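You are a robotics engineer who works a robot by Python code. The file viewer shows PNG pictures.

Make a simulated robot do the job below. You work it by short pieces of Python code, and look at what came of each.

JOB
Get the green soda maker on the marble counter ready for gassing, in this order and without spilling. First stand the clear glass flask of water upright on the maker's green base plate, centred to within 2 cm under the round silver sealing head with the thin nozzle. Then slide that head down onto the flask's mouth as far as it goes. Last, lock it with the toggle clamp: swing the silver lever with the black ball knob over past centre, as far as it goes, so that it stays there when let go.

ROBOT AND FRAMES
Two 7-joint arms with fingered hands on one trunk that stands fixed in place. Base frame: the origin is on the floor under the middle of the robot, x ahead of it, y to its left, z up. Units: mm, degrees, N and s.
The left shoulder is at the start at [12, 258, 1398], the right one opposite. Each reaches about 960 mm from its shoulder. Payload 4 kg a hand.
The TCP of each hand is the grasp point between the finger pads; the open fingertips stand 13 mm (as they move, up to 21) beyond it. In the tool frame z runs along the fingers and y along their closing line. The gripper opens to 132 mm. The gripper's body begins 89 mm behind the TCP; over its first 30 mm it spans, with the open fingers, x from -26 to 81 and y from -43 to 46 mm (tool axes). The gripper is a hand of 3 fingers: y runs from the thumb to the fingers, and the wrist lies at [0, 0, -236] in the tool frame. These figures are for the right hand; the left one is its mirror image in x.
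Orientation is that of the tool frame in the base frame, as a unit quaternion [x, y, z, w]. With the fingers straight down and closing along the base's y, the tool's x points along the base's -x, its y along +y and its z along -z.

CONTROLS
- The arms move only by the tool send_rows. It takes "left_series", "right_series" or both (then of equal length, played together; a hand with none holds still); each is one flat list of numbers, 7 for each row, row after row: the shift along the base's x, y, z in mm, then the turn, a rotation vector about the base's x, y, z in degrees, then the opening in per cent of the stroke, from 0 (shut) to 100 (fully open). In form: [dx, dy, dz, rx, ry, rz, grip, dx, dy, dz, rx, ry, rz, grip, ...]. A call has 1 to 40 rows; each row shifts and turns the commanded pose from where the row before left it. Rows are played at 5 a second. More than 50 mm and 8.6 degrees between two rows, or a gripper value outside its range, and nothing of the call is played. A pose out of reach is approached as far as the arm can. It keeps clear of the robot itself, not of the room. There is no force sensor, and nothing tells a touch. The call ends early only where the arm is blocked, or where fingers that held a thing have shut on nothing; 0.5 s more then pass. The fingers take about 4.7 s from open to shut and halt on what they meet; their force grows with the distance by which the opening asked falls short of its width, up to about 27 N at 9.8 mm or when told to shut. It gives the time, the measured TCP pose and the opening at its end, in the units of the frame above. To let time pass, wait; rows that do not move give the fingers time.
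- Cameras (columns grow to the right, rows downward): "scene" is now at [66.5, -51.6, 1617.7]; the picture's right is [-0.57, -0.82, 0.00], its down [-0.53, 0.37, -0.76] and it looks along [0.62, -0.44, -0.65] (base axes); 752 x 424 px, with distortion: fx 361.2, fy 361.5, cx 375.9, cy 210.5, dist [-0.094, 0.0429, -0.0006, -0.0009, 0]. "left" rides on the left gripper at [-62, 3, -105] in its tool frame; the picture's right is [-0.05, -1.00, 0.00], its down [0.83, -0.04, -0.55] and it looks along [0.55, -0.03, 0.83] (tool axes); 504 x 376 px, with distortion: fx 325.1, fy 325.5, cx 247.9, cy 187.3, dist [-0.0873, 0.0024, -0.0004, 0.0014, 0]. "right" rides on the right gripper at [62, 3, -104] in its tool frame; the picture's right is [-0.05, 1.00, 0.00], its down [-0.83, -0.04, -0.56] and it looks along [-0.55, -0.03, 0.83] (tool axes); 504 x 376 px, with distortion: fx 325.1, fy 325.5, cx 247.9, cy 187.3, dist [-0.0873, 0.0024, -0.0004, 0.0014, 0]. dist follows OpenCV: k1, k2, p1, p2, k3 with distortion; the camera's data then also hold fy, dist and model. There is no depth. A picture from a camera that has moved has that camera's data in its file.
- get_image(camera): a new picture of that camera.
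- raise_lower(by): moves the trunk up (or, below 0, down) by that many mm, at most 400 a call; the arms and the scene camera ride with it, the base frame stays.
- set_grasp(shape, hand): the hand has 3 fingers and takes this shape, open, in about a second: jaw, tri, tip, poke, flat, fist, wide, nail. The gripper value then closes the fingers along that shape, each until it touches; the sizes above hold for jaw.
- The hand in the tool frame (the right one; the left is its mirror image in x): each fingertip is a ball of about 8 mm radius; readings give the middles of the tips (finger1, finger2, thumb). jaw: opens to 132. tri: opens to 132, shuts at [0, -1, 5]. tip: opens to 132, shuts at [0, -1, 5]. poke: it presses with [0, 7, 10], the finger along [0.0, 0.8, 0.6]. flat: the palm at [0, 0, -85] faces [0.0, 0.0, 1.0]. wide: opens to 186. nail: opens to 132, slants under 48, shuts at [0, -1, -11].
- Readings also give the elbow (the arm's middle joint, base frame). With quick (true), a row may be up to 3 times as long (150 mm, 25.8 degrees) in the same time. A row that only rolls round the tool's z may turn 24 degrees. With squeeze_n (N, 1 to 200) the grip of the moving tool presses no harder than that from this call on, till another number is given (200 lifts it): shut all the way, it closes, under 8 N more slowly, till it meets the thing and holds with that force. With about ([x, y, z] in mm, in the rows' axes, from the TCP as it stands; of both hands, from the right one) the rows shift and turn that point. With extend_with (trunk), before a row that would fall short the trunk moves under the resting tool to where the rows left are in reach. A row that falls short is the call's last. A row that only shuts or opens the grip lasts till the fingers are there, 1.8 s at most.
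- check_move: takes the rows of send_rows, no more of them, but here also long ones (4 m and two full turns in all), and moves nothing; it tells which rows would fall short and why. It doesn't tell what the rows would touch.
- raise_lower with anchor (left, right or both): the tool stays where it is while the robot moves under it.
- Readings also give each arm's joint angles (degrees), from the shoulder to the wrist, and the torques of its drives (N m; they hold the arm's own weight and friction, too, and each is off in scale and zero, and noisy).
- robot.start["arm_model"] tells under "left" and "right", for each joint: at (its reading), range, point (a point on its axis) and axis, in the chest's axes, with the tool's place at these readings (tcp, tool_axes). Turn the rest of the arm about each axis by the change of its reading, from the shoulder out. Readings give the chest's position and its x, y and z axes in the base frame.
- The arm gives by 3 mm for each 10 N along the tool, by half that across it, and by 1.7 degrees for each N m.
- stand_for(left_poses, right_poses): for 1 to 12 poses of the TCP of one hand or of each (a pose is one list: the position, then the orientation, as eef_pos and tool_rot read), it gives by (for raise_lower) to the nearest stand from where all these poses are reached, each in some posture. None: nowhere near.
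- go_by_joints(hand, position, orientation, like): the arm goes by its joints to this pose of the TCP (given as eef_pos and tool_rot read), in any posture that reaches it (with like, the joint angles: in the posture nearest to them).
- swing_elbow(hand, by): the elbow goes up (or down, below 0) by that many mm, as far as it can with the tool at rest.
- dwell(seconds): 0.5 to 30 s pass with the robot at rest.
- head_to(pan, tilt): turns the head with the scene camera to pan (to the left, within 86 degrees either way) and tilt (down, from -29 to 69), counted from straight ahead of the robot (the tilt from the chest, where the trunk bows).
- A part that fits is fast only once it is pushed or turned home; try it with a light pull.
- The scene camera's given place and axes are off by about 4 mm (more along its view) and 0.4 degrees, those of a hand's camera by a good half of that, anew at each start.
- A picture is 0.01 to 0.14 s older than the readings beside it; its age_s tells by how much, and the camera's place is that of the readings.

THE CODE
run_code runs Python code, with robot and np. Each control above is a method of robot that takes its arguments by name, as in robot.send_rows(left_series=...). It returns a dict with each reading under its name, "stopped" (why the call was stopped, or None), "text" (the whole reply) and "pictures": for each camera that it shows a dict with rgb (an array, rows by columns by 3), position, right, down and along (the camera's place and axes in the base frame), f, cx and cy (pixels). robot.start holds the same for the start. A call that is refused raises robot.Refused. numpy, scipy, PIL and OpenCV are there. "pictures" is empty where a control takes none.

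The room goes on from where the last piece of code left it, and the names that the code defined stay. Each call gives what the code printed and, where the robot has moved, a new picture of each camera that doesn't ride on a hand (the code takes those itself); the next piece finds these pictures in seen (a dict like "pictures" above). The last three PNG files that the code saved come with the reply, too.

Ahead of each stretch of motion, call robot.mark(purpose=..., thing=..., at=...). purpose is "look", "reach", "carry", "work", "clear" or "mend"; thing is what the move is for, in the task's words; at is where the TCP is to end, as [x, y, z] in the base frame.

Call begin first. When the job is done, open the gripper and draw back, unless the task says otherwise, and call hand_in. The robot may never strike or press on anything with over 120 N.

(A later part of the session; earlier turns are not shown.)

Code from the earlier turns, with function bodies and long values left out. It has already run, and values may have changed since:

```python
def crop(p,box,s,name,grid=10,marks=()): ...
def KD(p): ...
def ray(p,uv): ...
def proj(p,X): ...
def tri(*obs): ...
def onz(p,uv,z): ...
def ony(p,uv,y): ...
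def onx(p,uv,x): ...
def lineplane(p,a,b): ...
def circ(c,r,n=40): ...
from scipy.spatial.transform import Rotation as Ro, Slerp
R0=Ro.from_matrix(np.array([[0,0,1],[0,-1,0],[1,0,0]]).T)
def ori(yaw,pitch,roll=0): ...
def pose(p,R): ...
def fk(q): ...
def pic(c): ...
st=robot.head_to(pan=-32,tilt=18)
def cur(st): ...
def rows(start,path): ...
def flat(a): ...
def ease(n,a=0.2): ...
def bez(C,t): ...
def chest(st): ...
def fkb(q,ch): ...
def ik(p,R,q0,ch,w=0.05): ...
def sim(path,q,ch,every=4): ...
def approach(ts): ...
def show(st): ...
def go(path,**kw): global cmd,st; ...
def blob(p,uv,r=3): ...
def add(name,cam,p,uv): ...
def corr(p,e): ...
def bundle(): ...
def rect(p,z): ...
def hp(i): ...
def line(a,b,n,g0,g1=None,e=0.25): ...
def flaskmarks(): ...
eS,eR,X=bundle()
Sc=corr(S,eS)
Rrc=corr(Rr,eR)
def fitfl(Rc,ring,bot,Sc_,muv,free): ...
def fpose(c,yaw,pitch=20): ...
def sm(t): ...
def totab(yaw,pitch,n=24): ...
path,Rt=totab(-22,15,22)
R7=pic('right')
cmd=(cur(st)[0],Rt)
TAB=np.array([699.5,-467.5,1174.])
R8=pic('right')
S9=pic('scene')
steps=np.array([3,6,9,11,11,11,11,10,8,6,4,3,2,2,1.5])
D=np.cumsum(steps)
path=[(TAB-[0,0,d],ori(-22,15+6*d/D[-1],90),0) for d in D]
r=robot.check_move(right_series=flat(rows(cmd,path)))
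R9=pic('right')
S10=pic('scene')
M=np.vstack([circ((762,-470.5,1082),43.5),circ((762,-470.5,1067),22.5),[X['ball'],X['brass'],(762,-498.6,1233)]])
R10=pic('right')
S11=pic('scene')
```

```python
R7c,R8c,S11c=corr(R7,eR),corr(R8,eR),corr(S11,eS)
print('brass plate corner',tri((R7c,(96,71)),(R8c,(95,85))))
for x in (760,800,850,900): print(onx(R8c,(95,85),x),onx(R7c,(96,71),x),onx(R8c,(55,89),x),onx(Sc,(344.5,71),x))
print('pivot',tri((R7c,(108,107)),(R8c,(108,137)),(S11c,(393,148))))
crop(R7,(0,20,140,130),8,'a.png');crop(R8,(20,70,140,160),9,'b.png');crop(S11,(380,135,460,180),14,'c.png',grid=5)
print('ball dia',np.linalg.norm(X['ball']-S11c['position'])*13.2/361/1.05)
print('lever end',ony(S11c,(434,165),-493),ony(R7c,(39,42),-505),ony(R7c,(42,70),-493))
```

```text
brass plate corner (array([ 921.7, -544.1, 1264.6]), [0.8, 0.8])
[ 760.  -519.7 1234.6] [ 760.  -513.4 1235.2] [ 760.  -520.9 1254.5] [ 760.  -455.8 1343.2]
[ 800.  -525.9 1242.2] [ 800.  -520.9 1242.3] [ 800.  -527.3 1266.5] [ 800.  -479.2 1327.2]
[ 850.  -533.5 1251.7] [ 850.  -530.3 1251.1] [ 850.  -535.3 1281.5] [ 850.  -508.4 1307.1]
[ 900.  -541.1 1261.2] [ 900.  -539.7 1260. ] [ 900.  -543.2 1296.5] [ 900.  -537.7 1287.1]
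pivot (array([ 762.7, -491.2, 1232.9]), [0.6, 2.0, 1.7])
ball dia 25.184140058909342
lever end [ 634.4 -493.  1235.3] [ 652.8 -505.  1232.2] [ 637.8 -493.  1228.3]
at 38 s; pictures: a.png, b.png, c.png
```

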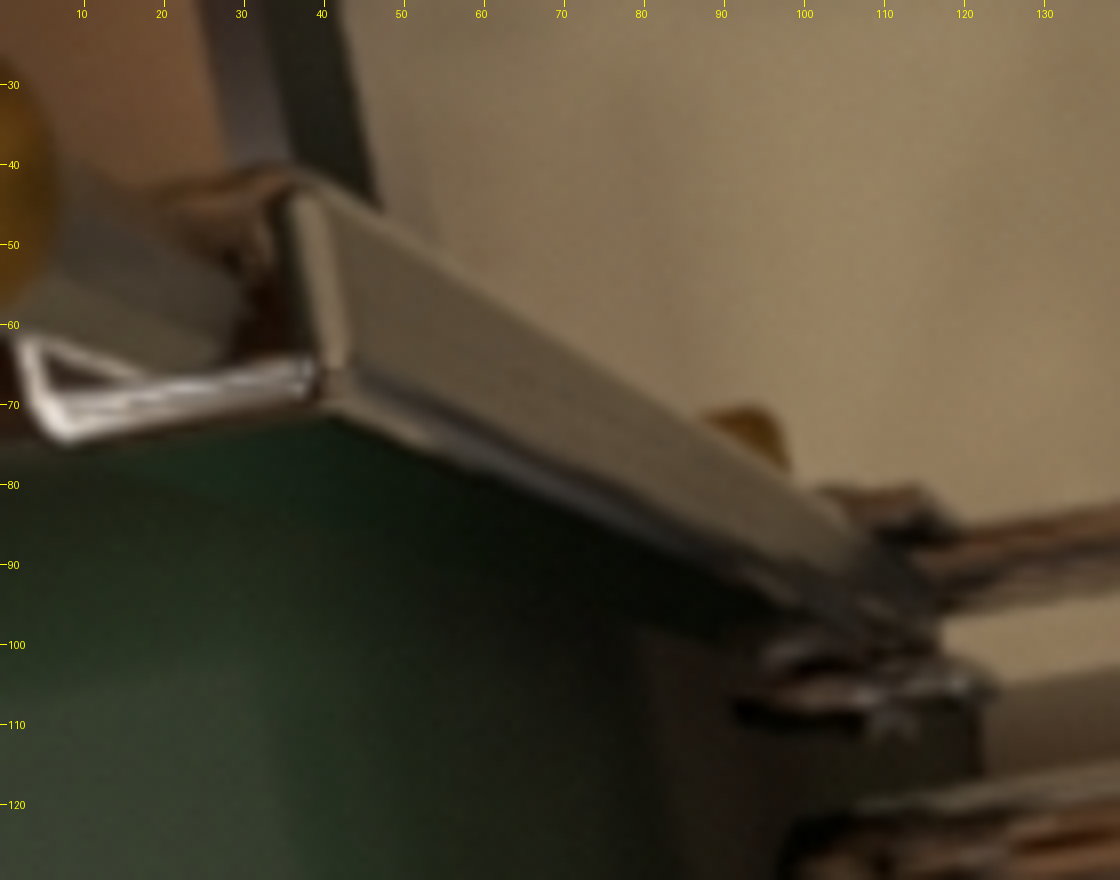

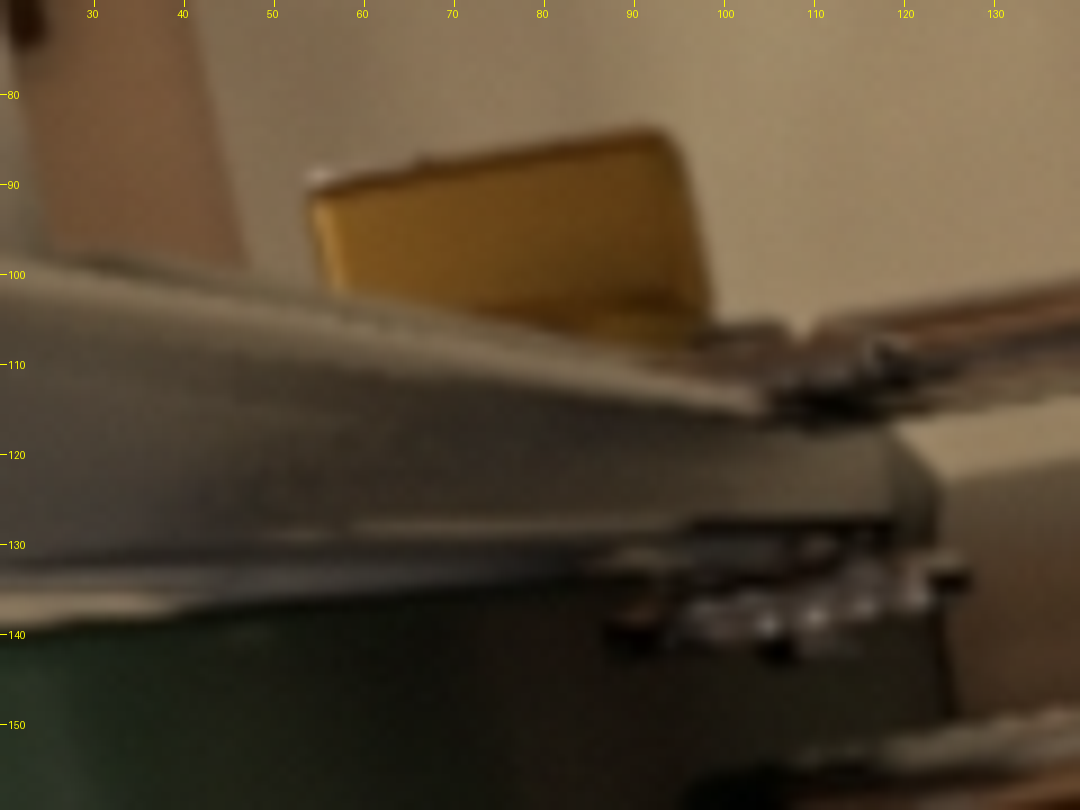

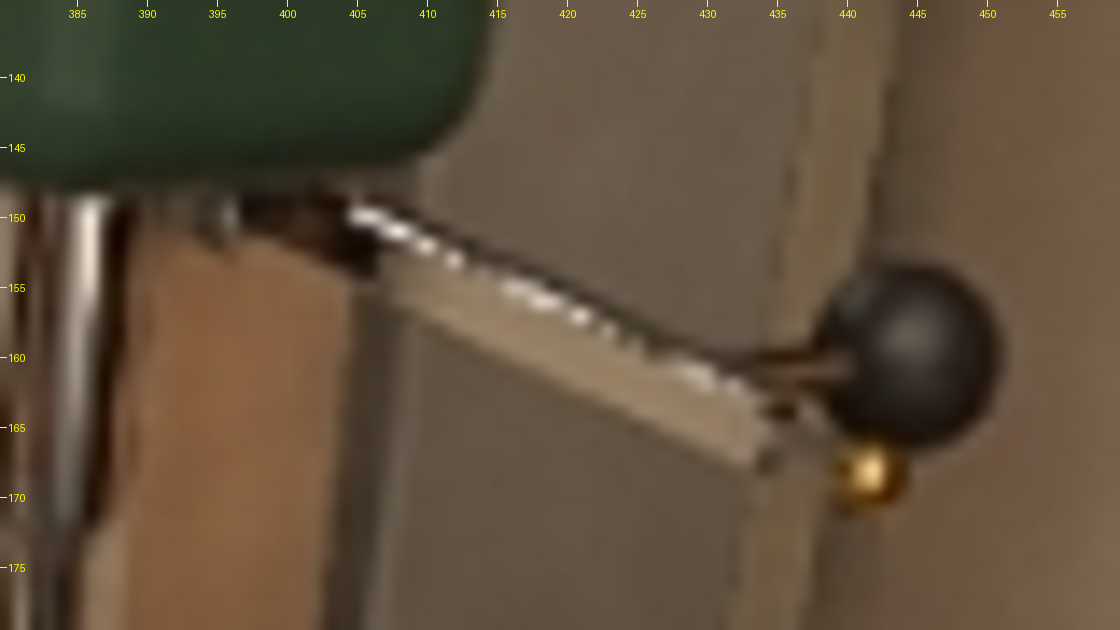

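```python
PIV=np.array([762.5,-541,1233.]);RAD=104.4
def knob(th): return PIV+RAD*np.array([-np.cos(np.radians(th)),0,-np.sin(np.radians(th))])
def Rk(p,tilt=13): return Ro.from_euler('YZX',[p,tilt,90],degrees=True)*R0
def handpts(g):
    h=g*0.66+8.5;o=[]
    for x,s in ((12,1),(-12,1),(0,-1)):
        J=np.array([(x,s*32,-89,13),(x,s*(0.6*h+33),-35,14),(x,s*(h+9),-12,12),(x,s*h,5,8)])
        for a,b in zip(J[:-1],J[1:]): o+=[a+(b-a)*t for t in (0,.33,.66,1)]
    o+=[(0,y,z,28) for y in (-20,0,20) for z in (-105,-130)]+[(62,3,-104,22),(45,0,-120,14),(-30,0,-125,15)]+[(0,0,z,r) for z,r in ((-160,42),(-200,58),(-240,62))]
    return np.array(o,float)
def clear(p,R,g,th=0):
    Hh=handpts(g);W=p+R.apply(Hh[:,:3]);r=Hh[:,3]
    d=(knob(th)-PIV)/RAD;L=np.array([[762.5,-499,1233]+d*s for s in np.linspace(0,143,30)])
    lev=(np.linalg.norm(W[:,None]-L,axis=2).min(1)-r-7).min()
    ball=(np.linalg.norm(W-knob(th),axis=1)-r-13).min()
    disc=(np.hypot(np.maximum(np.hypot(W[:,0]-762,W[:,1]+470.5)-44.5,0),np.maximum(np.abs(W[:,2]-1076.5)-7.5,0))-r).min()
    box=lambda lo,hi:(np.linalg.norm(np.maximum(np.maximum(np.array(lo)-W,W-np.array(hi)),0),axis=1)-r).min()
    return np.round([lev,ball,disc,box((686,-489,1076),(720,-449,1084)),box((712,-510,1243),(950,-430,1325))])
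ph=cmd
g_open=32;P0=70
kp=knob(0)-Rk(P0).apply([0,0,7.5]);prek=kp-Rk(P0).apply([0,0,26])
C=[ph[0],ph[0]+[-75,25,12],(590,-560,1110),(565,-556,1225),(605,-553,1288),prek]
sl=Slerp([0,1],Ro.concatenate([ph[1],Rk(P0)]))
pathA=[(ph[0],ph[1],27)]+[(bez(C,t),sl(float(np.clip(0.5*sm((t-.1)/.9)+0.5*(t-.1)/.9,0,1))),g_open) for t in ease(20,0.15)]
def pitch(th): return P0-th*0.5 if th<70 else P0-35-(th-70)
def depth(th): return 7.5-5*min(th,70)/70
pathB=[(kp,Rk(P0),g_open)]
ths=list(range(10,111,10))
pathC=[(knob(t)-Rk(pitch(t)).apply([0,0,depth(t)]),Rk(pitch(t)),16) for t in ths]
print('lever ball disc tab housing')
for p,R,g in pathA+pathB: print(p.round(),clear(p,R,g))
for t,(p,R,g) in zip(ths,pathC): print(t,p.round(),clear(p,R,g,t))
print(robot.check_move(right_series=flat(rows(cmd,pathA+pathB+pathC)))['text'])
q=sim(pathA+pathB+pathC,np.array(st['right_joint angles']),chest(st),3)
a=rows(cmd,pathA);print(np.linalg.norm(a[:,:3],axis=1).round(),np.linalg.norm(a[:,3:6],axis=1).max())
```

```text
lever ball disc tab housing
[ 700. -468. 1070.] [ 90. 107.   3.   1. 103.]
[ 693. -466. 1072.] [ 88. 104.   9.   5. 102.]
[ 680. -465. 1074.] [ 86. 102.  20.   8. 104.]
[ 663. -468. 1080.] [ 79.  95.  38.  15. 107.]
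[ 648. -475. 1087.] [ 69.  86.  54.  29. 108.]
[ 634. -485. 1097.] [ 56.  74.  70.  44. 108.]
[ 622. -497. 1108.] [ 42.  62.  87.  60. 107.]
[ 613. -508. 1122.] [ 30.  50. 103.  74. 104.]
[ 605. -519. 1138.] [ 21.  39. 119.  88. 102.]
[ 599. -528. 1155.] [ 18.  31. 135. 103. 100.]
[ 595. -536. 1173.] [ 23.  26. 149. 119.  98.]
[ 593. -542. 1191.] [ 29.  21. 163. 134.  95.]
[ 594. -547. 1209.] [ 34.  19. 175. 149.  93.]
[ 596. -550. 1226.] [ 39.  17. 186. 162.  90.]
[ 601. -551. 1241.] [ 41.  17. 195. 173.  85.]
[ 607. -552. 1253.] [ 37.  19. 200. 181.  78.]
[ 615. -552. 1262.] [ 35.  21. 203. 186.  69.]
[ 625. -551. 1267.] [ 32.  22. 203. 188.  59.]
[ 636. -550. 1268.] [ 30.  22. 198. 185.  49.]
[ 643. -549. 1266.] [ 27.  21. 193. 181.  43.]
[ 647. -549. 1264.] [ 26.  20. 190. 178.  41.]
[ 656. -543. 1240.] [ 16.   9. 164. 152.  31.]
10 [ 657. -543. 1221.] [ 16.  -2. 148. 133.  36.]
20 [ 661. -542. 1202.] [ 16.  -2. 129. 113.  36.]
30 [ 669. -542. 1185.] [ 15.  -2. 110.  94.  34.]
40 [ 680. -542. 1169.] [15. -2. 90. 76. 35.]
50 [ 693. -542. 1156.] [15. -2. 71. 62. 38.]
60 [ 708. -542. 1145.] [15. -2. 54. 52. 44.]
70 [ 725. -542. 1136.] [15. -2. 38. 45. 49.]
80 [ 742. -542. 1131.] [15. -2. 27. 40. 55.]
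90 [ 760. -542. 1129.] [15. -2. 19. 36. 59.]
100 [ 778. -542. 1130.] [15. -2. 12. 38. 62.]
110 [ 796. -542. 1135.] [15. -2.  9. 45. 64.]
every row is in reach
right fingertips at the last pose, as now bent (base frame): [[804.0, -554.0, 1125.0], [799.0, -530.0, 1124.0], [798.0, -542.0, 1145.0]]
   2 [  45.   71.  -25.  112. -155.   64.   57.] 0.0 elb [ 156. -574. 1105.] wr [ 476. -382. 1159.]
   5 [  42.   86.  -22.  115. -138.   58.   57.] 0.0 elb [ 104. -595. 1175.] wr [ 433. -415. 1199.]
   8 [  44.   98.  -23.  108. -108.   52.   37.] 0.0 elb [  64. -595. 1234.] wr [ 416. -475. 1274.]
   11 [ 54.  86. -16.  93. -98.  76.  13.] 0.0 elb [ 106. -595. 1186.] wr [ 430. -531. 1362.]
   14 [  82.   67.  -23.   74. -107.  103.   -1.] 0.0 elb [ 206. -565. 1174.] wr [ 472. -572. 1438.]
   17 [ 100.   55.  -30.   52. -117.  114.  -12.] 0.0 elb [ 268. -526. 1220.] wr [ 530. -594. 1479.]
   20 [ 107.   49.  -34.   38. -121.  115.  -18.] 0.0 elb [ 291. -501. 1249.] wr [ 568. -602. 1480.]
   23 [  86.   58.  -26.   57. -109.  102.  -13.] 0.0 elb [ 256. -536. 1173.] wr [ 546. -595. 1402.]
   26 [  65.   63.  -17.   68. -101.   80.  -15.] 0.0 elb [ 215. -554. 1122.] wr [ 530. -595. 1319.]
   29 [ 48.  59.  -7.  71. -96.  55. -26.] 0.0 elb [ 199. -545. 1069.] wr [ 534. -595. 1229.]
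   32 [ 44.  35.   9.  63. -80.  37. -72.] 0.0 elb [ 245. -457.  982.] wr [ 566. -595. 1115.]
[ 0.  7. 13. 18. 19. 19. 20. 20. 21. 20. 20. 19. 18. 17. 16. 14. 12. 11.
 11.  8.  4.] 4.531508794582561
at 38 s; pictures: scene
```

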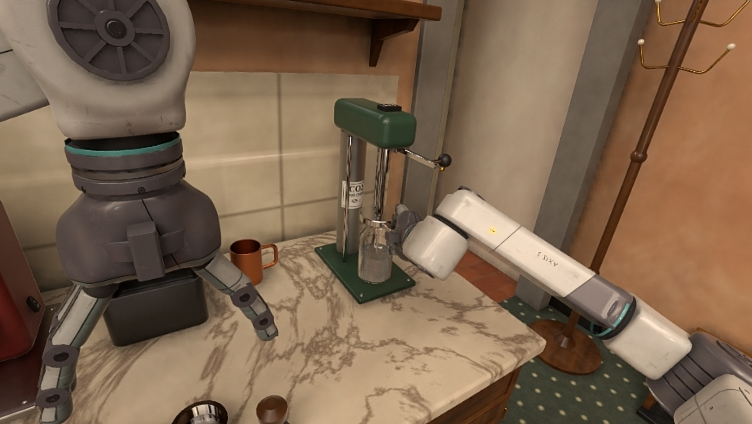

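```python
b=onx(S11c,(377,65),990);print('shelf bracket',b,ony(S11c,(415,28),b[1]))
P0=66
kp=knob(0)-Rk(P0).apply([0,0,7.5]);prek=kp-Rk(P0).apply([0,0,24])
C=[ph[0]+[0,0,3],ph[0]+[-75,25,14],(590,-560,1110),(565,-556,1222),(603,-553,1283),prek]
sl=Slerp([0,1],Ro.concatenate([ph[1],Rk(P0)]))
pathA=[(ph[0],ph[1],27)]+[(bez(C,t),sl(float(np.clip(0.5*sm((t-.1)/.9)+0.5*(t-.1)/.9,0,1))),g_open) for t in ease(18,0.15)]
print(np.min([clear(*w) for w in pathA[3:]],axis=0))
robot.mark(purpose='clear',thing='round silver sealing head',at=[float(v) for v in ph[0]])
go(pathA[:1])
R11=pic('right');S12=pic('scene')
crop(R11,(0,0,504,376),2,'b.png',grid=20,marks=proj(corr(R11,eR),M))
crop(S12,(340,130,520,310),6,'a.png',marks=proj(corr(S12,eS),M))
```

```text
shelf bracket [ 990.  -579.6 1379.9] [ 849.1 -579.6 1469.6]
[19. 17. 44. 21. 42.]
stopped None
clock 39.8
right_eef_pos [699.1, -469.7, 1070.8]
right_tool_rot [-0.461, 0.684, -0.467, 0.319]
right_finger_gap 36.1
right_fingertips [[12.0, 25.9, 4.8], [-12.0, 25.8, 5.1], [0.0, -27.2, 3.8]]
right_joint angles [46.3, 68.3, -25.4, 108.7, -155.7, 62.9, 54.9]
right_joint torques [14.05, 14.88, 7.53, 2.41, -0.22, -0.48, 0.07]
right_elbow [165.9, -567.8, 1098.6]
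chest position [23.6, -2.5, 1192.9]
["right joints allow a turn about the tool's z of: [140.0, -240.0]"]
err [-0.4 -2.2  0.3] [ 0.36 -0.01  0.19]
at 40 s; pictures: scene, b.png, a.png
```

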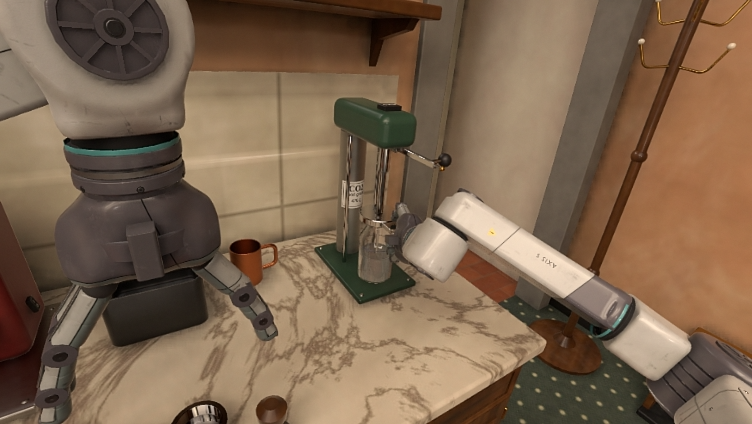

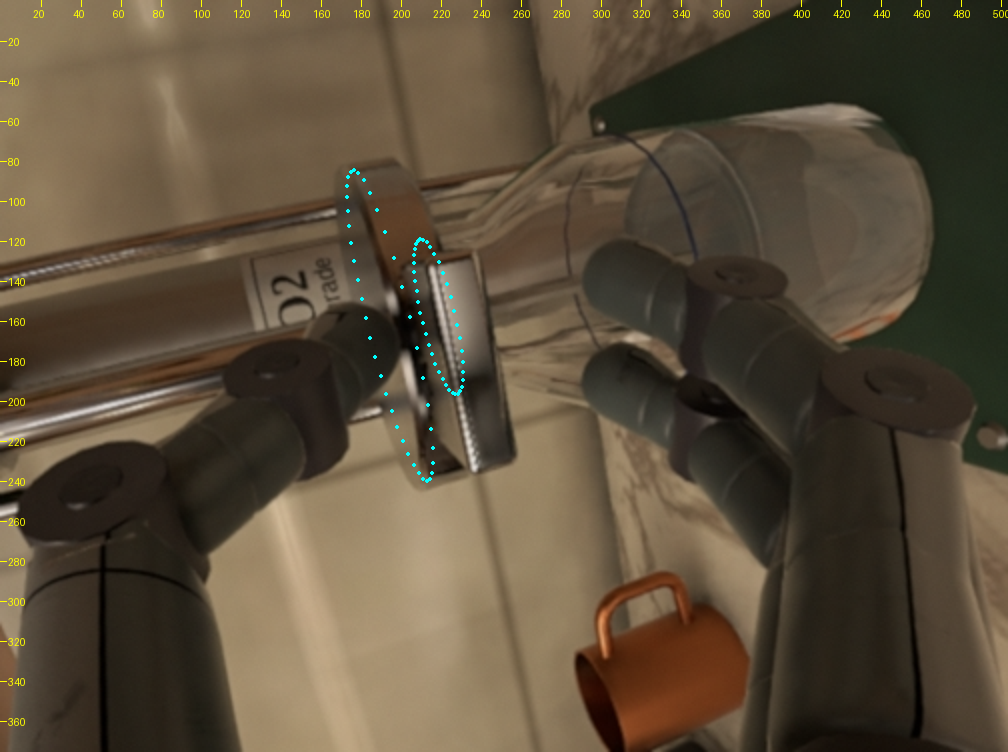

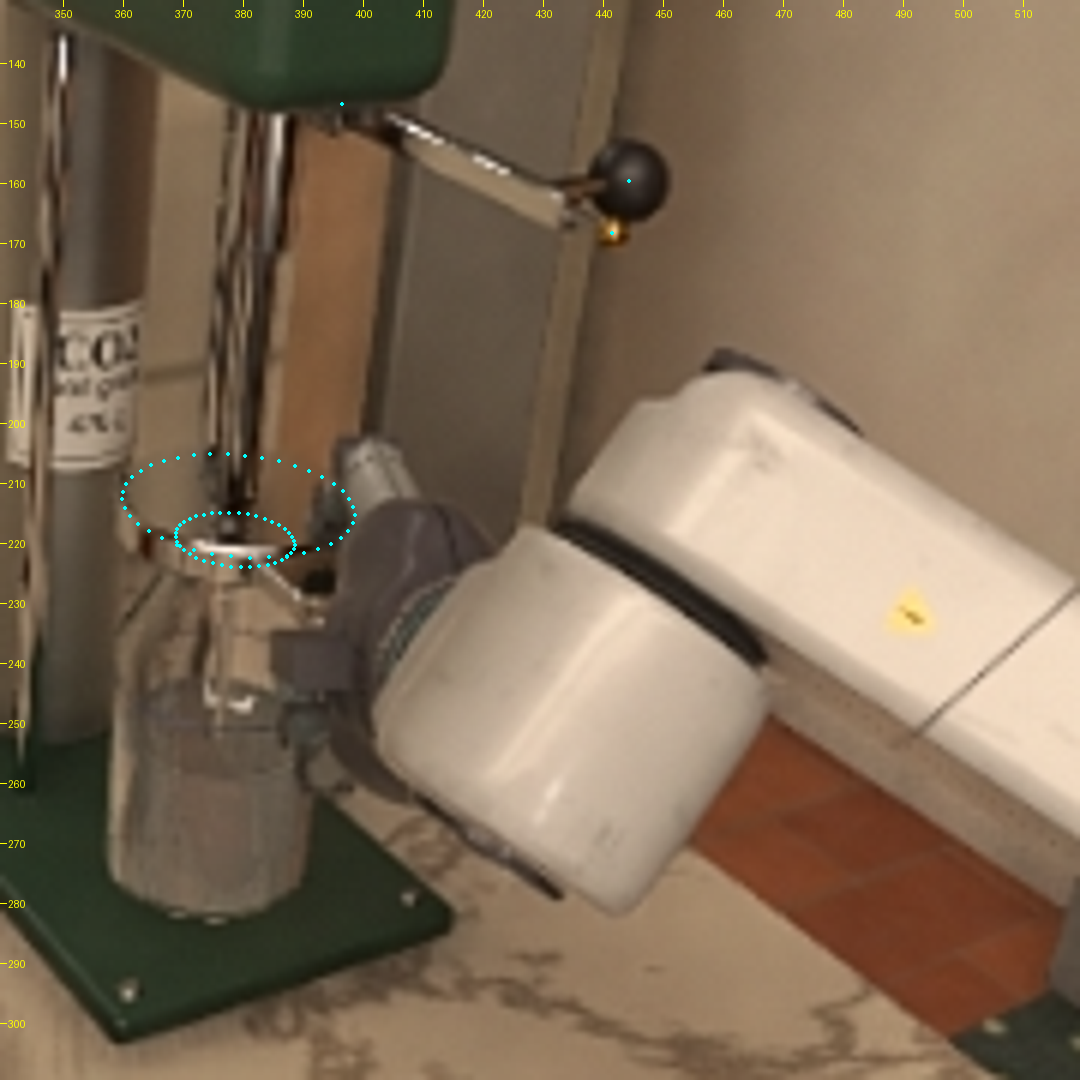

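```python
robot.mark(purpose='reach',thing='black ball knob of the silver lever',at=[float(v) for v in prek])
go(pathA[1:])
R12=pic('right');S13=pic('scene')
M=np.vstack([circ((762,-470.5,1084),44.5),[X['ball'],X['brass'],(762.5,-499,1233)]])
crop(R12,(0,0,504,376),3,'b.png',grid=20,marks=proj(corr(R12,eR),M))
crop(S13,(340,110,520,290),6,'a.png')
```

```text
stopped None
clock 43.9
right_eef_pos [646.9, -552.0, 1261.3]
right_tool_rot [0.703, -0.671, 0.065, -0.226]
right_finger_gap 41.8
right_fingertips [[13.0, 29.2, 5.0], [-12.7, 29.4, 4.7], [0.7, -30.5, 4.1]]
right_joint angles [102.1, 52.5, -31.5, 46.1, -116.3, 112.6, -15.0]
right_joint torques [18.18, -2.1, 3.77, 6.68, 0.8, -0.36, 0.11]
right_elbow [275.4, -515.6, 1227.8]
chest position [23.8, -3.0, 1193.3]
["right joints allow a turn about the tool's z of: [190.0, -150.0]"]
err [ 1.3 -3.9  0.3] [ 0.37  0.1  -0.02]
at 44 s; pictures: scene, b.png, a.png
```

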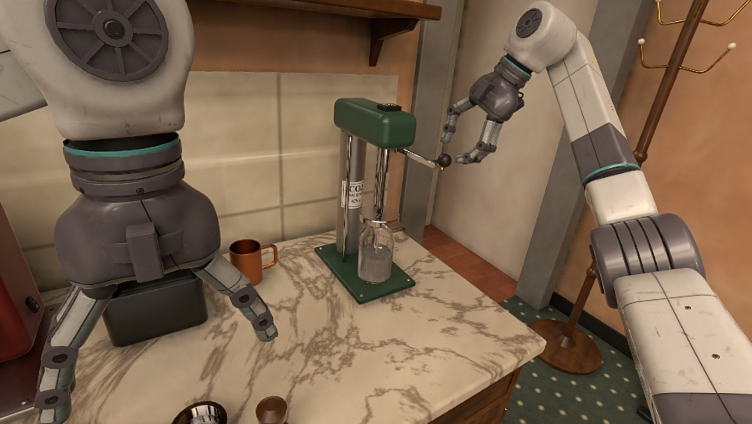

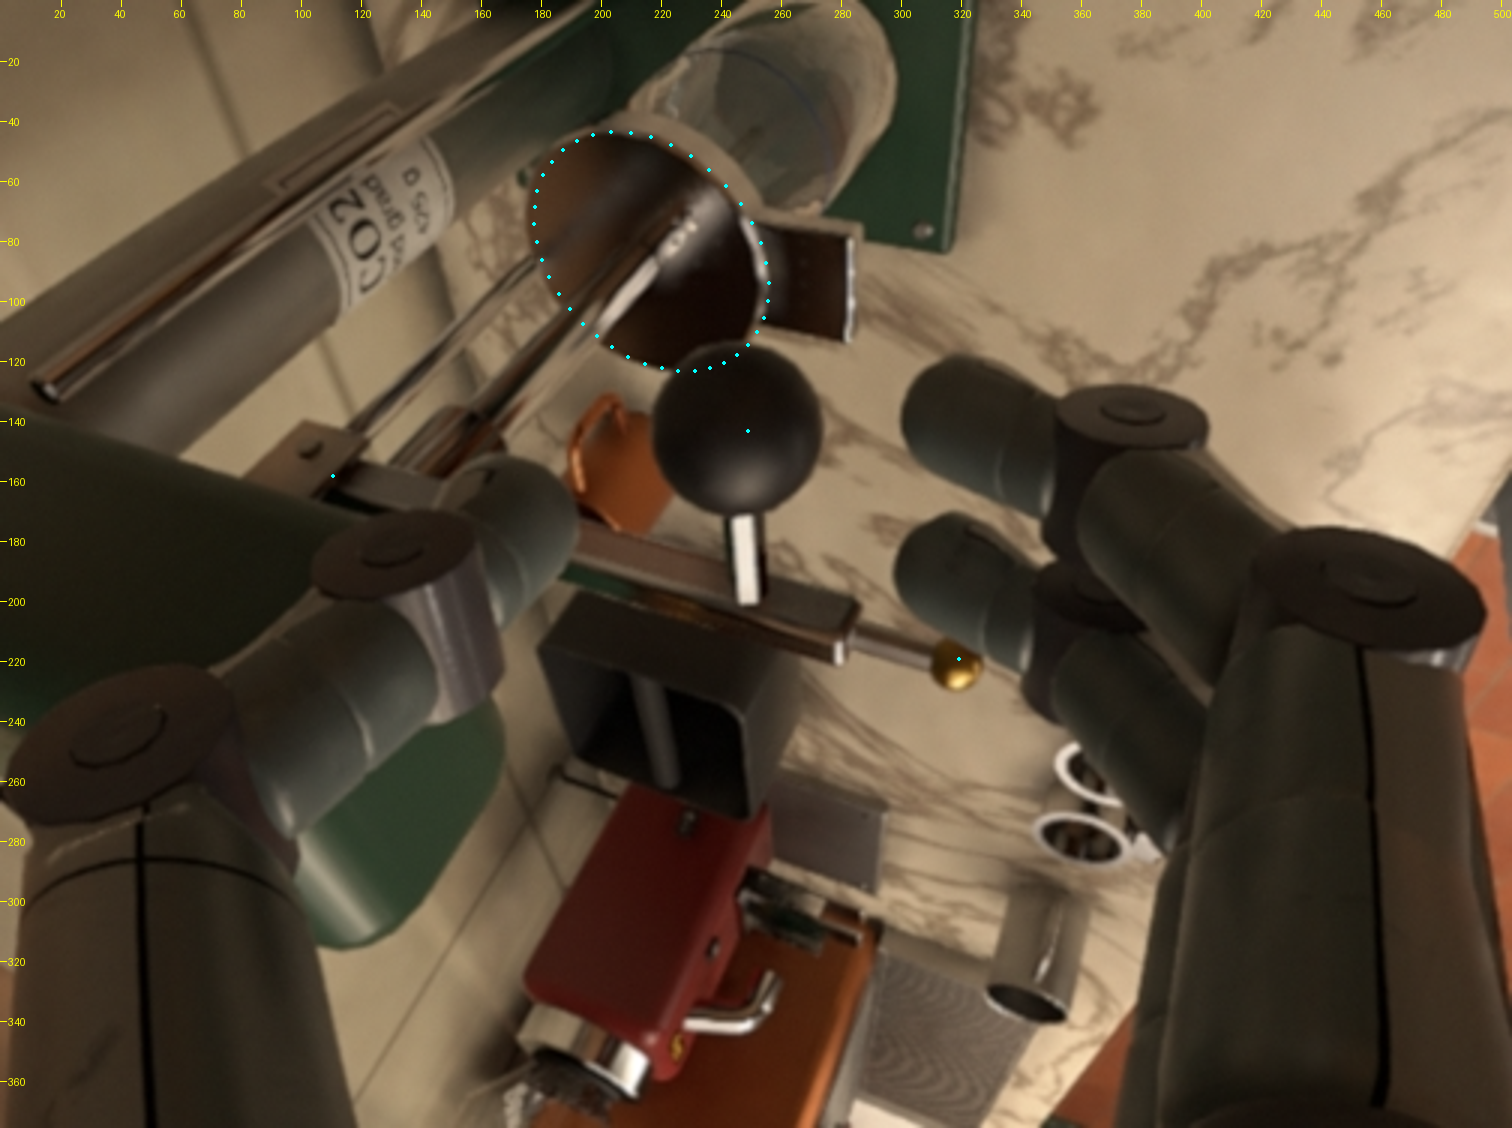

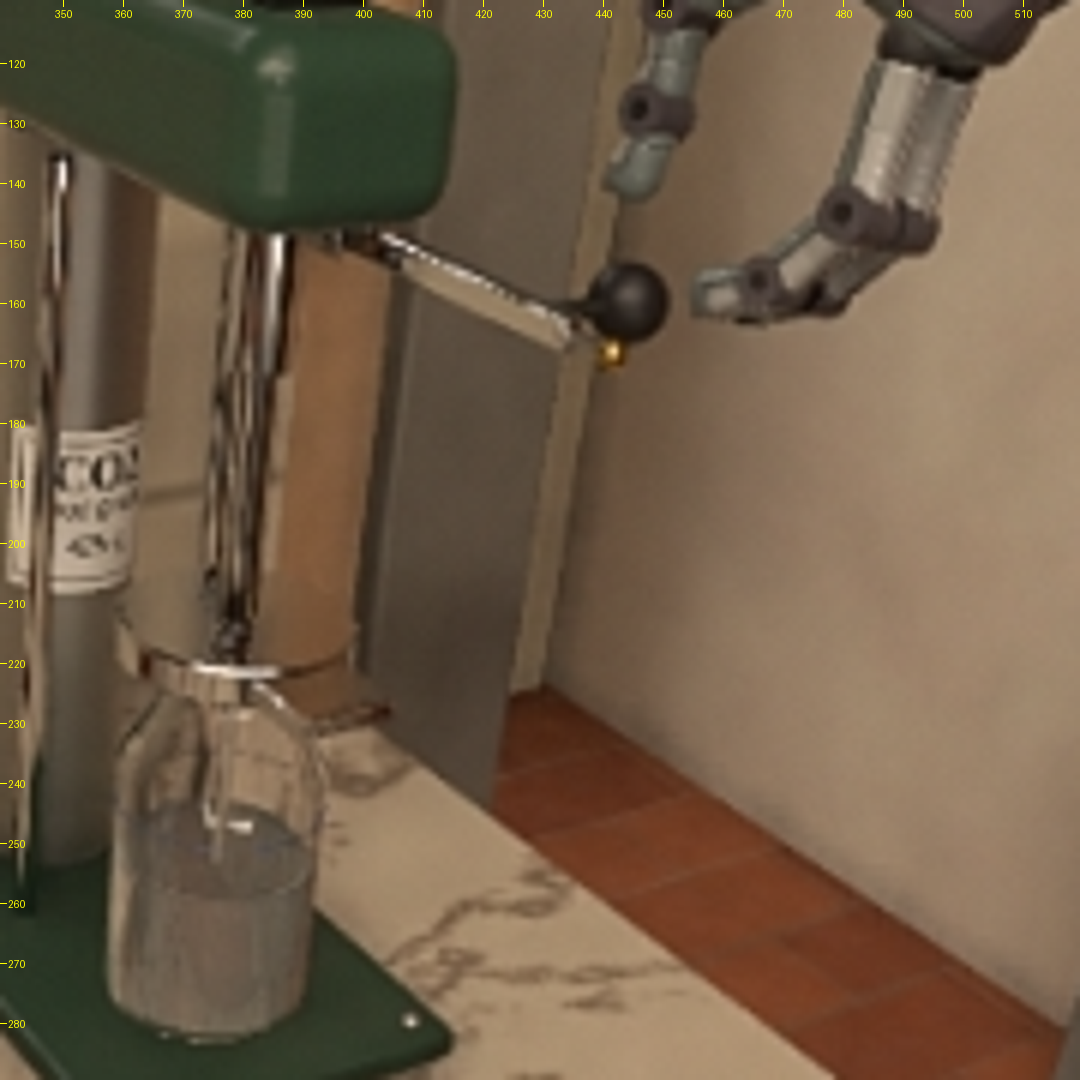

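```python
R12c,S13c=corr(R12,eR),corr(S13,eS)
B,res=tri((R12c,(245,142.5)),(S13c,(444.2,159.7)),(Sc,(400.8,124)),(Rrc,(155.5,320.5)));print(B,res,'radius',28.3/325*np.linalg.norm(B-R12c['position']))
print('brass',tri((R12c,(318,220.5)),(S13c,(441.3,168.2)),(Sc,(396.8,135.5))))
for y in (-508,-511,-514): print(ony(R12c,(103,149),y))
p,R=cur(st);print('ball in tool',R.inv().apply(B-p))
T=p+R.apply(st['right_fingertips']);print(proj(R12c,T),proj(R12,T),proj(S13c,T))
```

```text
[ 659.2 -540.9 1232.8] [0.9, 0.6, 0.7, 0.4] radius 13.654869444139782
brass (array([ 619.4, -498.2, 1233.4]), [0.2, 0.1, 0.2])
[ 763.8 -508.  1234.3]
[ 760.2 -511.  1236.8]
[ 756.6 -514.  1239.2]
ball in tool [-3.64277295  0.33141902 32.76233152]
[[320.86631832 130.66254276]
 [317.01333394 187.48517677]
 [169.72505883 166.96595448]] [[323.76116293 125.16277848]
 [319.64160942 185.13649358]
 [165.60500529 163.53240026]] [[466.07026403 159.66799826]
 [458.14422834 158.40106721]
 [445.18061137 138.70594197]]
at 44 s; pictures: none, as the robot has not moved
```

```python
PIV=np.array([763,-541,1233.8]);RAD=103.8
cmd=(cur(st)[0],cmd[1])
kp=knob(0.5)-Rk(P0).apply([0,0,7])
robot.mark(purpose='reach',thing='black ball knob of the silver lever',at=[float(v) for v in kp])
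go(line(cmd,(kp,Rk(P0)),4,g_open,28)+[(kp,Rk(P0),0)],squeeze_n=18)
R13=pic('right');S14=pic('scene')
def levmarks(th):
    d=(knob(th)-PIV)/RAD
    return np.vstack([circ((762,-470.5,1084),44.5),[knob(th),PIV+[0,42,0],PIV+[0,42,0]+143.5*d]])
crop(R13,(0,0,504,376),2,'b.png',grid=20,marks=proj(corr(R13,eR),levmarks(0.5)))
crop(S14,(340,110,520,290),6,'a.png')
```

```text
stopped None
clock 46.8
right_eef_pos [655.6, -542.0, 1239.5]
right_tool_rot [0.703, -0.671, 0.067, -0.227]
right_finger_gap 20.2
right_fingertips [[12.0, 17.0, 5.1], [-12.7, 14.4, 4.8], [0.0, -19.6, 4.7]]
right_joint angles [98.2, 52.9, -31.1, 48.7, -114.6, 110.4, -13.3]
right_joint torques [18.93, 0.74, 4.14, 6.47, 0.82, -0.44, 0.08]
right_elbow [276.3, -518.3, 1214.2]
chest position [23.9, -2.8, 1193.3]
["right joints allow a turn about the tool's z of: [180.0, -160.0]"]
err [-0.8  0.6  0.4] [ 0.3  -0.14 -0.06]
at 47 s; pictures: scene, b.png, a.png
```

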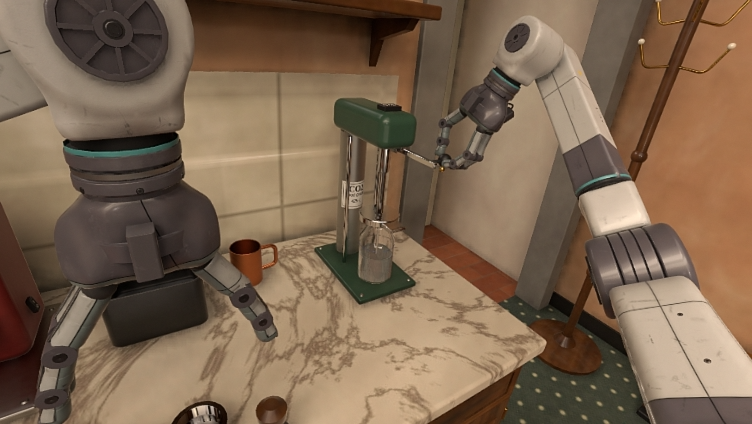

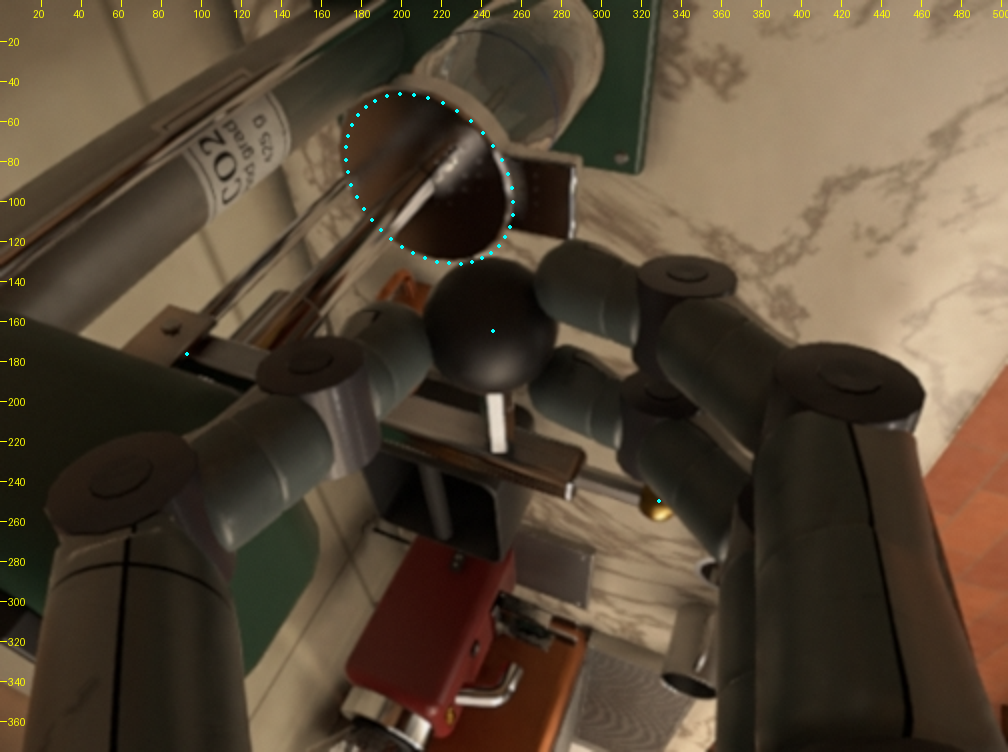

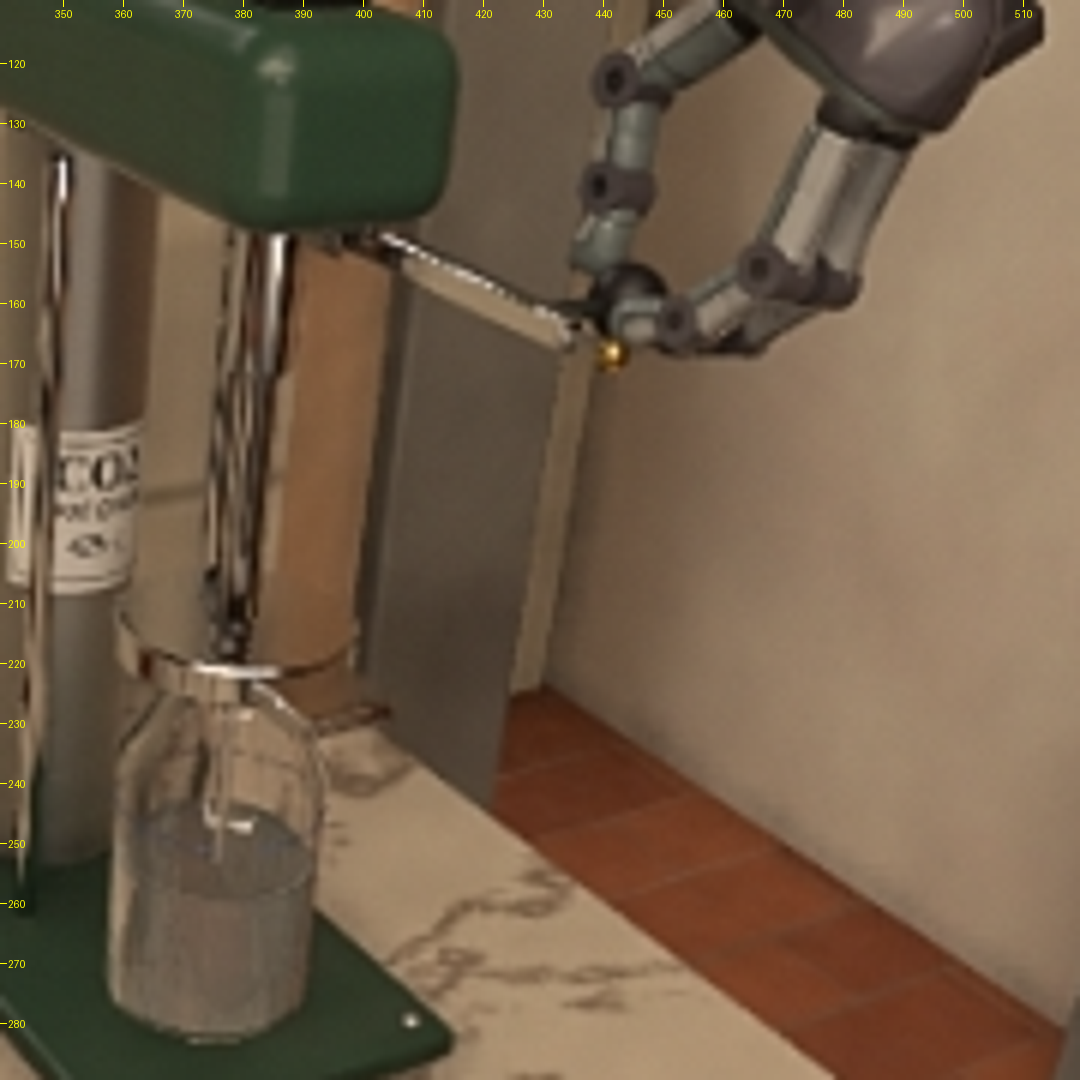

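```python
def pitch(th): return P0-(th-.5)*0.55 if th<70 else P0-69.5*0.55-(th-70)*0.9
def depth(th): return 7-4*min(th,70)/70
def kpose(t): R=Rk(pitch(t));return knob(t)-R.apply([0,0,depth(t)]),R
ths=0.5+64.5*ease(14,0.2)
path=[(*kpose(t),0) for t in ths]
robot.mark(purpose='work',thing='silver lever with the black ball knob',at=[float(v) for v in kpose(100)[0]])
go(path)
R14=pic('right');S15=pic('scene')
crop(R14,(0,0,504,376),2,'b.png',grid=20,marks=proj(corr(R14,eR),levmarks(65)))
crop(S15,(340,110,520,290),6,'a.png',marks=proj(corr(S15,eS),levmarks(65)))
```

```text
stopped None
clock 50.1
right_eef_pos [714.0, -540.1, 1140.8]
right_tool_rot [0.651, -0.569, 0.278, -0.417]
right_finger_gap 9.5
right_fingertips [[12.1, 6.2, 2.1], [-11.8, 4.9, 1.6], [-0.1, -9.2, 1.1]]
right_joint angles [49.1, 65.4, -10.8, 75.3, -93.2, 59.0, -19.3]
right_joint torques [14.93, 18.43, 6.04, 4.72, 0.9, -0.49, -0.06]
right_elbow [181.3, -564.7, 1101.0]
chest position [24.1, -1.6, 1193.0]
["right joints allow a turn about the tool's z of: [190.0, -150.0]"]
err [-2.4  1.6 -0.6] [-0.11  0.11  0.2 ]
at 50 s; pictures: scene, b.png, a.png
```

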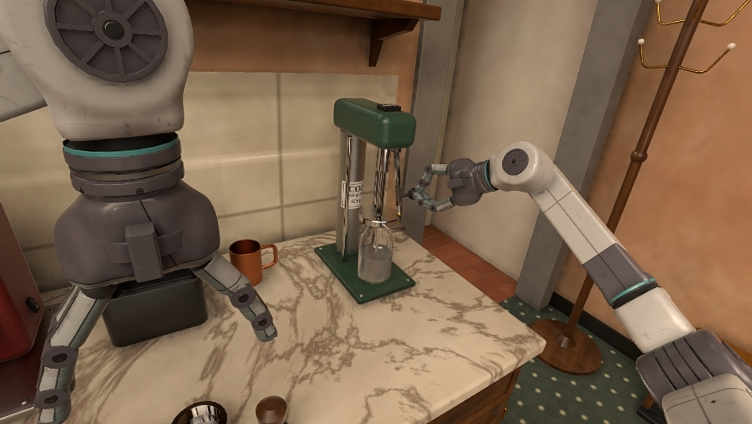

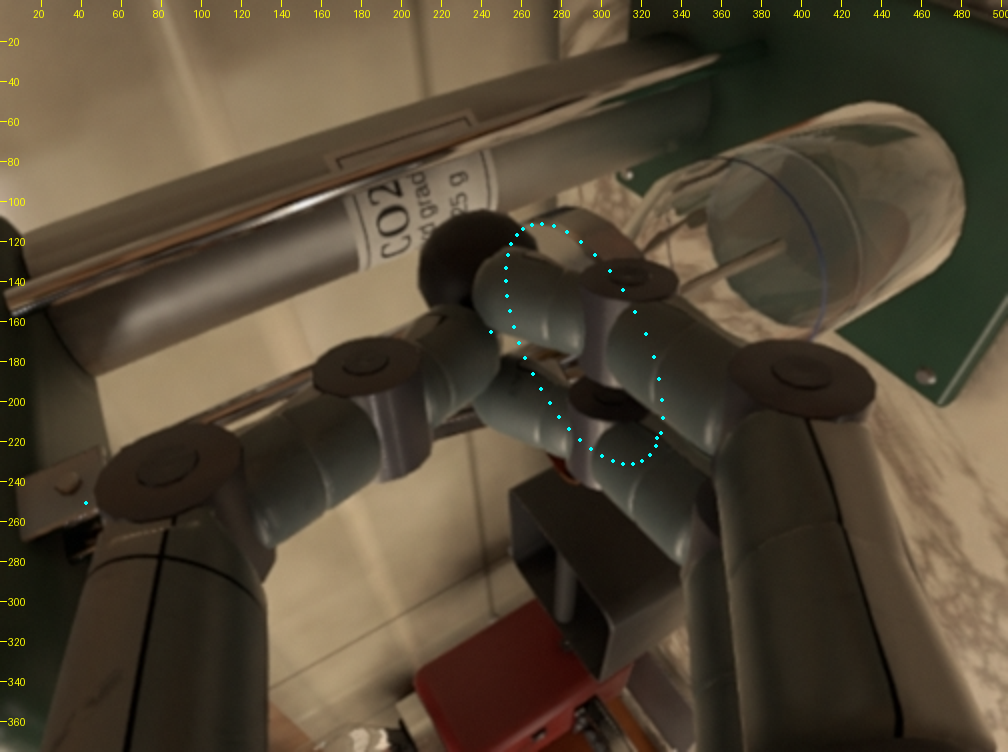

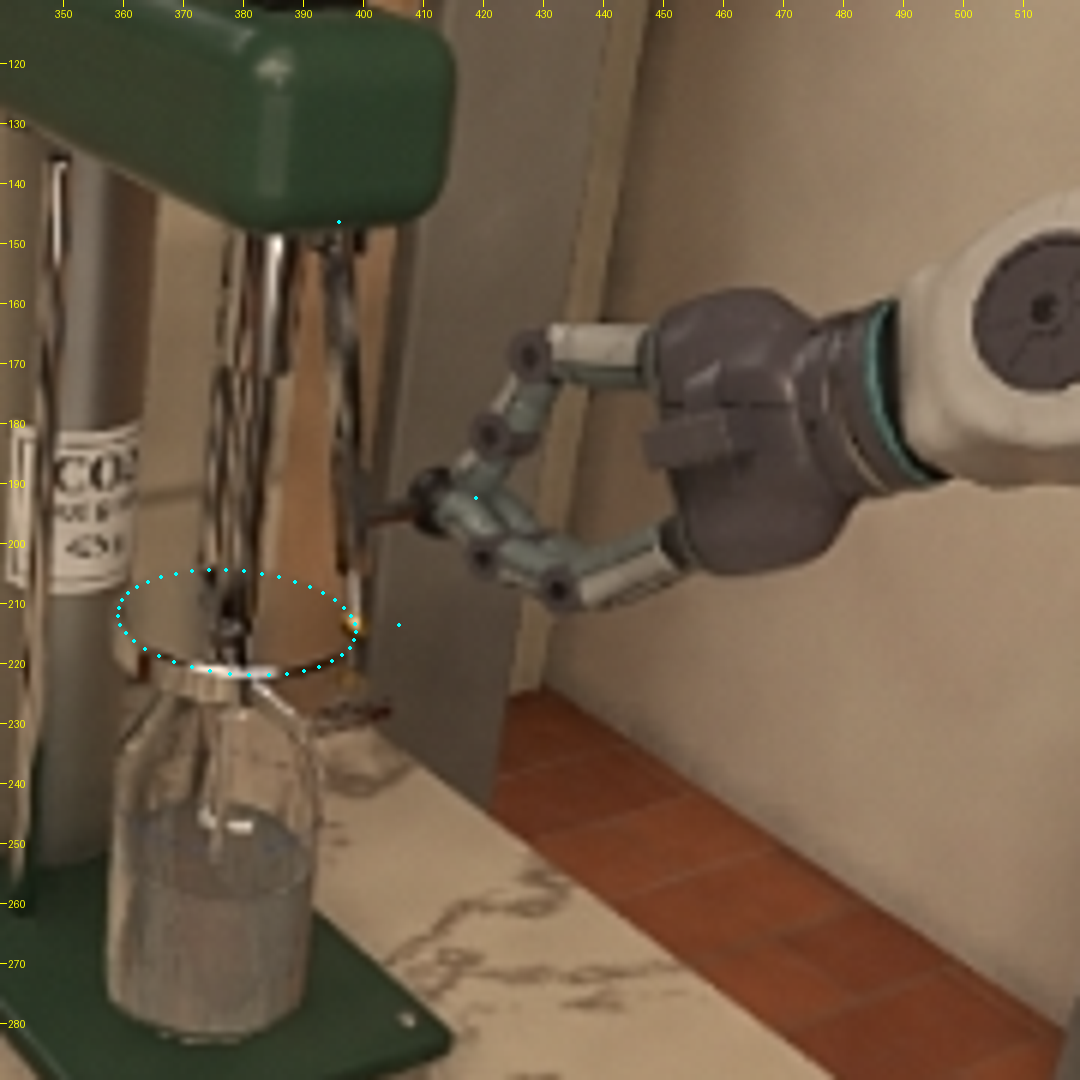

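```python
def ang(B): return np.degrees(np.arctan2(PIV[2]-B[2],PIV[0]-B[0])).round(1),np.hypot(PIV[2]-B[2],PIV[0]-B[0]).round(1)
R14c,S15c=corr(R14,eR),corr(S15,eS)
B=ony(R14c,(239,133),-541);p,R=cur(st);print(B,ang(B),R.inv().apply(B-p))
B=ony(S15c,(413.3,193),-541);print(B,ang(B),R.inv().apply(B-p))
b=ony(S15c,(398.2,213.3),-498.5);print(b,ang(b))
crop(R14,(180,80,340,260),6,'b.png',marks=proj(R14c,[knob(t) for t in (65,70,75,80)]))
crop(S15,(370,175,440,235),14,'a.png',grid=5,marks=proj(S15c,[knob(t) for t in (65,70,75,80)]))
NEST=np.array([0,2,17.8])
def ppose(t): R=Rk(30-(t-75)*0.85);return knob(t)-R.apply(NEST),R
for t in range(75,120,5): print(t,ppose(t)[0].round(1),clear(*ppose(t),9.5,t))
print(cmd[0])
```

```text
[ 738.5 -541.  1131.1] (np.float64(76.6), np.float64(105.6)) [ 6.79394084 -4.13710834 25.1371578 ]
[ 737.1 -541.  1131.3] (np.float64(75.8), np.float64(105.7)) [ 6.49574261 -3.59570266 23.86516814]
[ 728.7 -498.5 1092.8] (np.float64(76.3), np.float64(145.1))
75 [ 722.1 -545.  1143.9] [23.  0. 48. 54. 49.]
80 [ 730.2 -545.  1140.9] [23.  0. 43. 49. 52.]
85 [ 738.5 -545.  1138.6] [23.  0. 38. 46. 54.]
90 [ 747.  -545.  1137.1] [23.  0. 34. 43. 56.]
95 [ 755.6 -545.  1136.2] [23.  0. 29. 42. 58.]
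100 [ 764.2 -545.  1136.2] [23.  0. 25. 41. 60.]
105 [ 772.7 -545.  1136.9] [23.  0. 21. 42. 61.]
110 [ 781.2 -545.  1138.3] [23.  0. 17. 45. 62.]
115 [ 789.4 -545.  1140.5] [23.  0. 15. 47. 62.]
[ 716.37442651 -541.73912489 1141.35134008]
at 50 s; pictures: b.png, a.png
```

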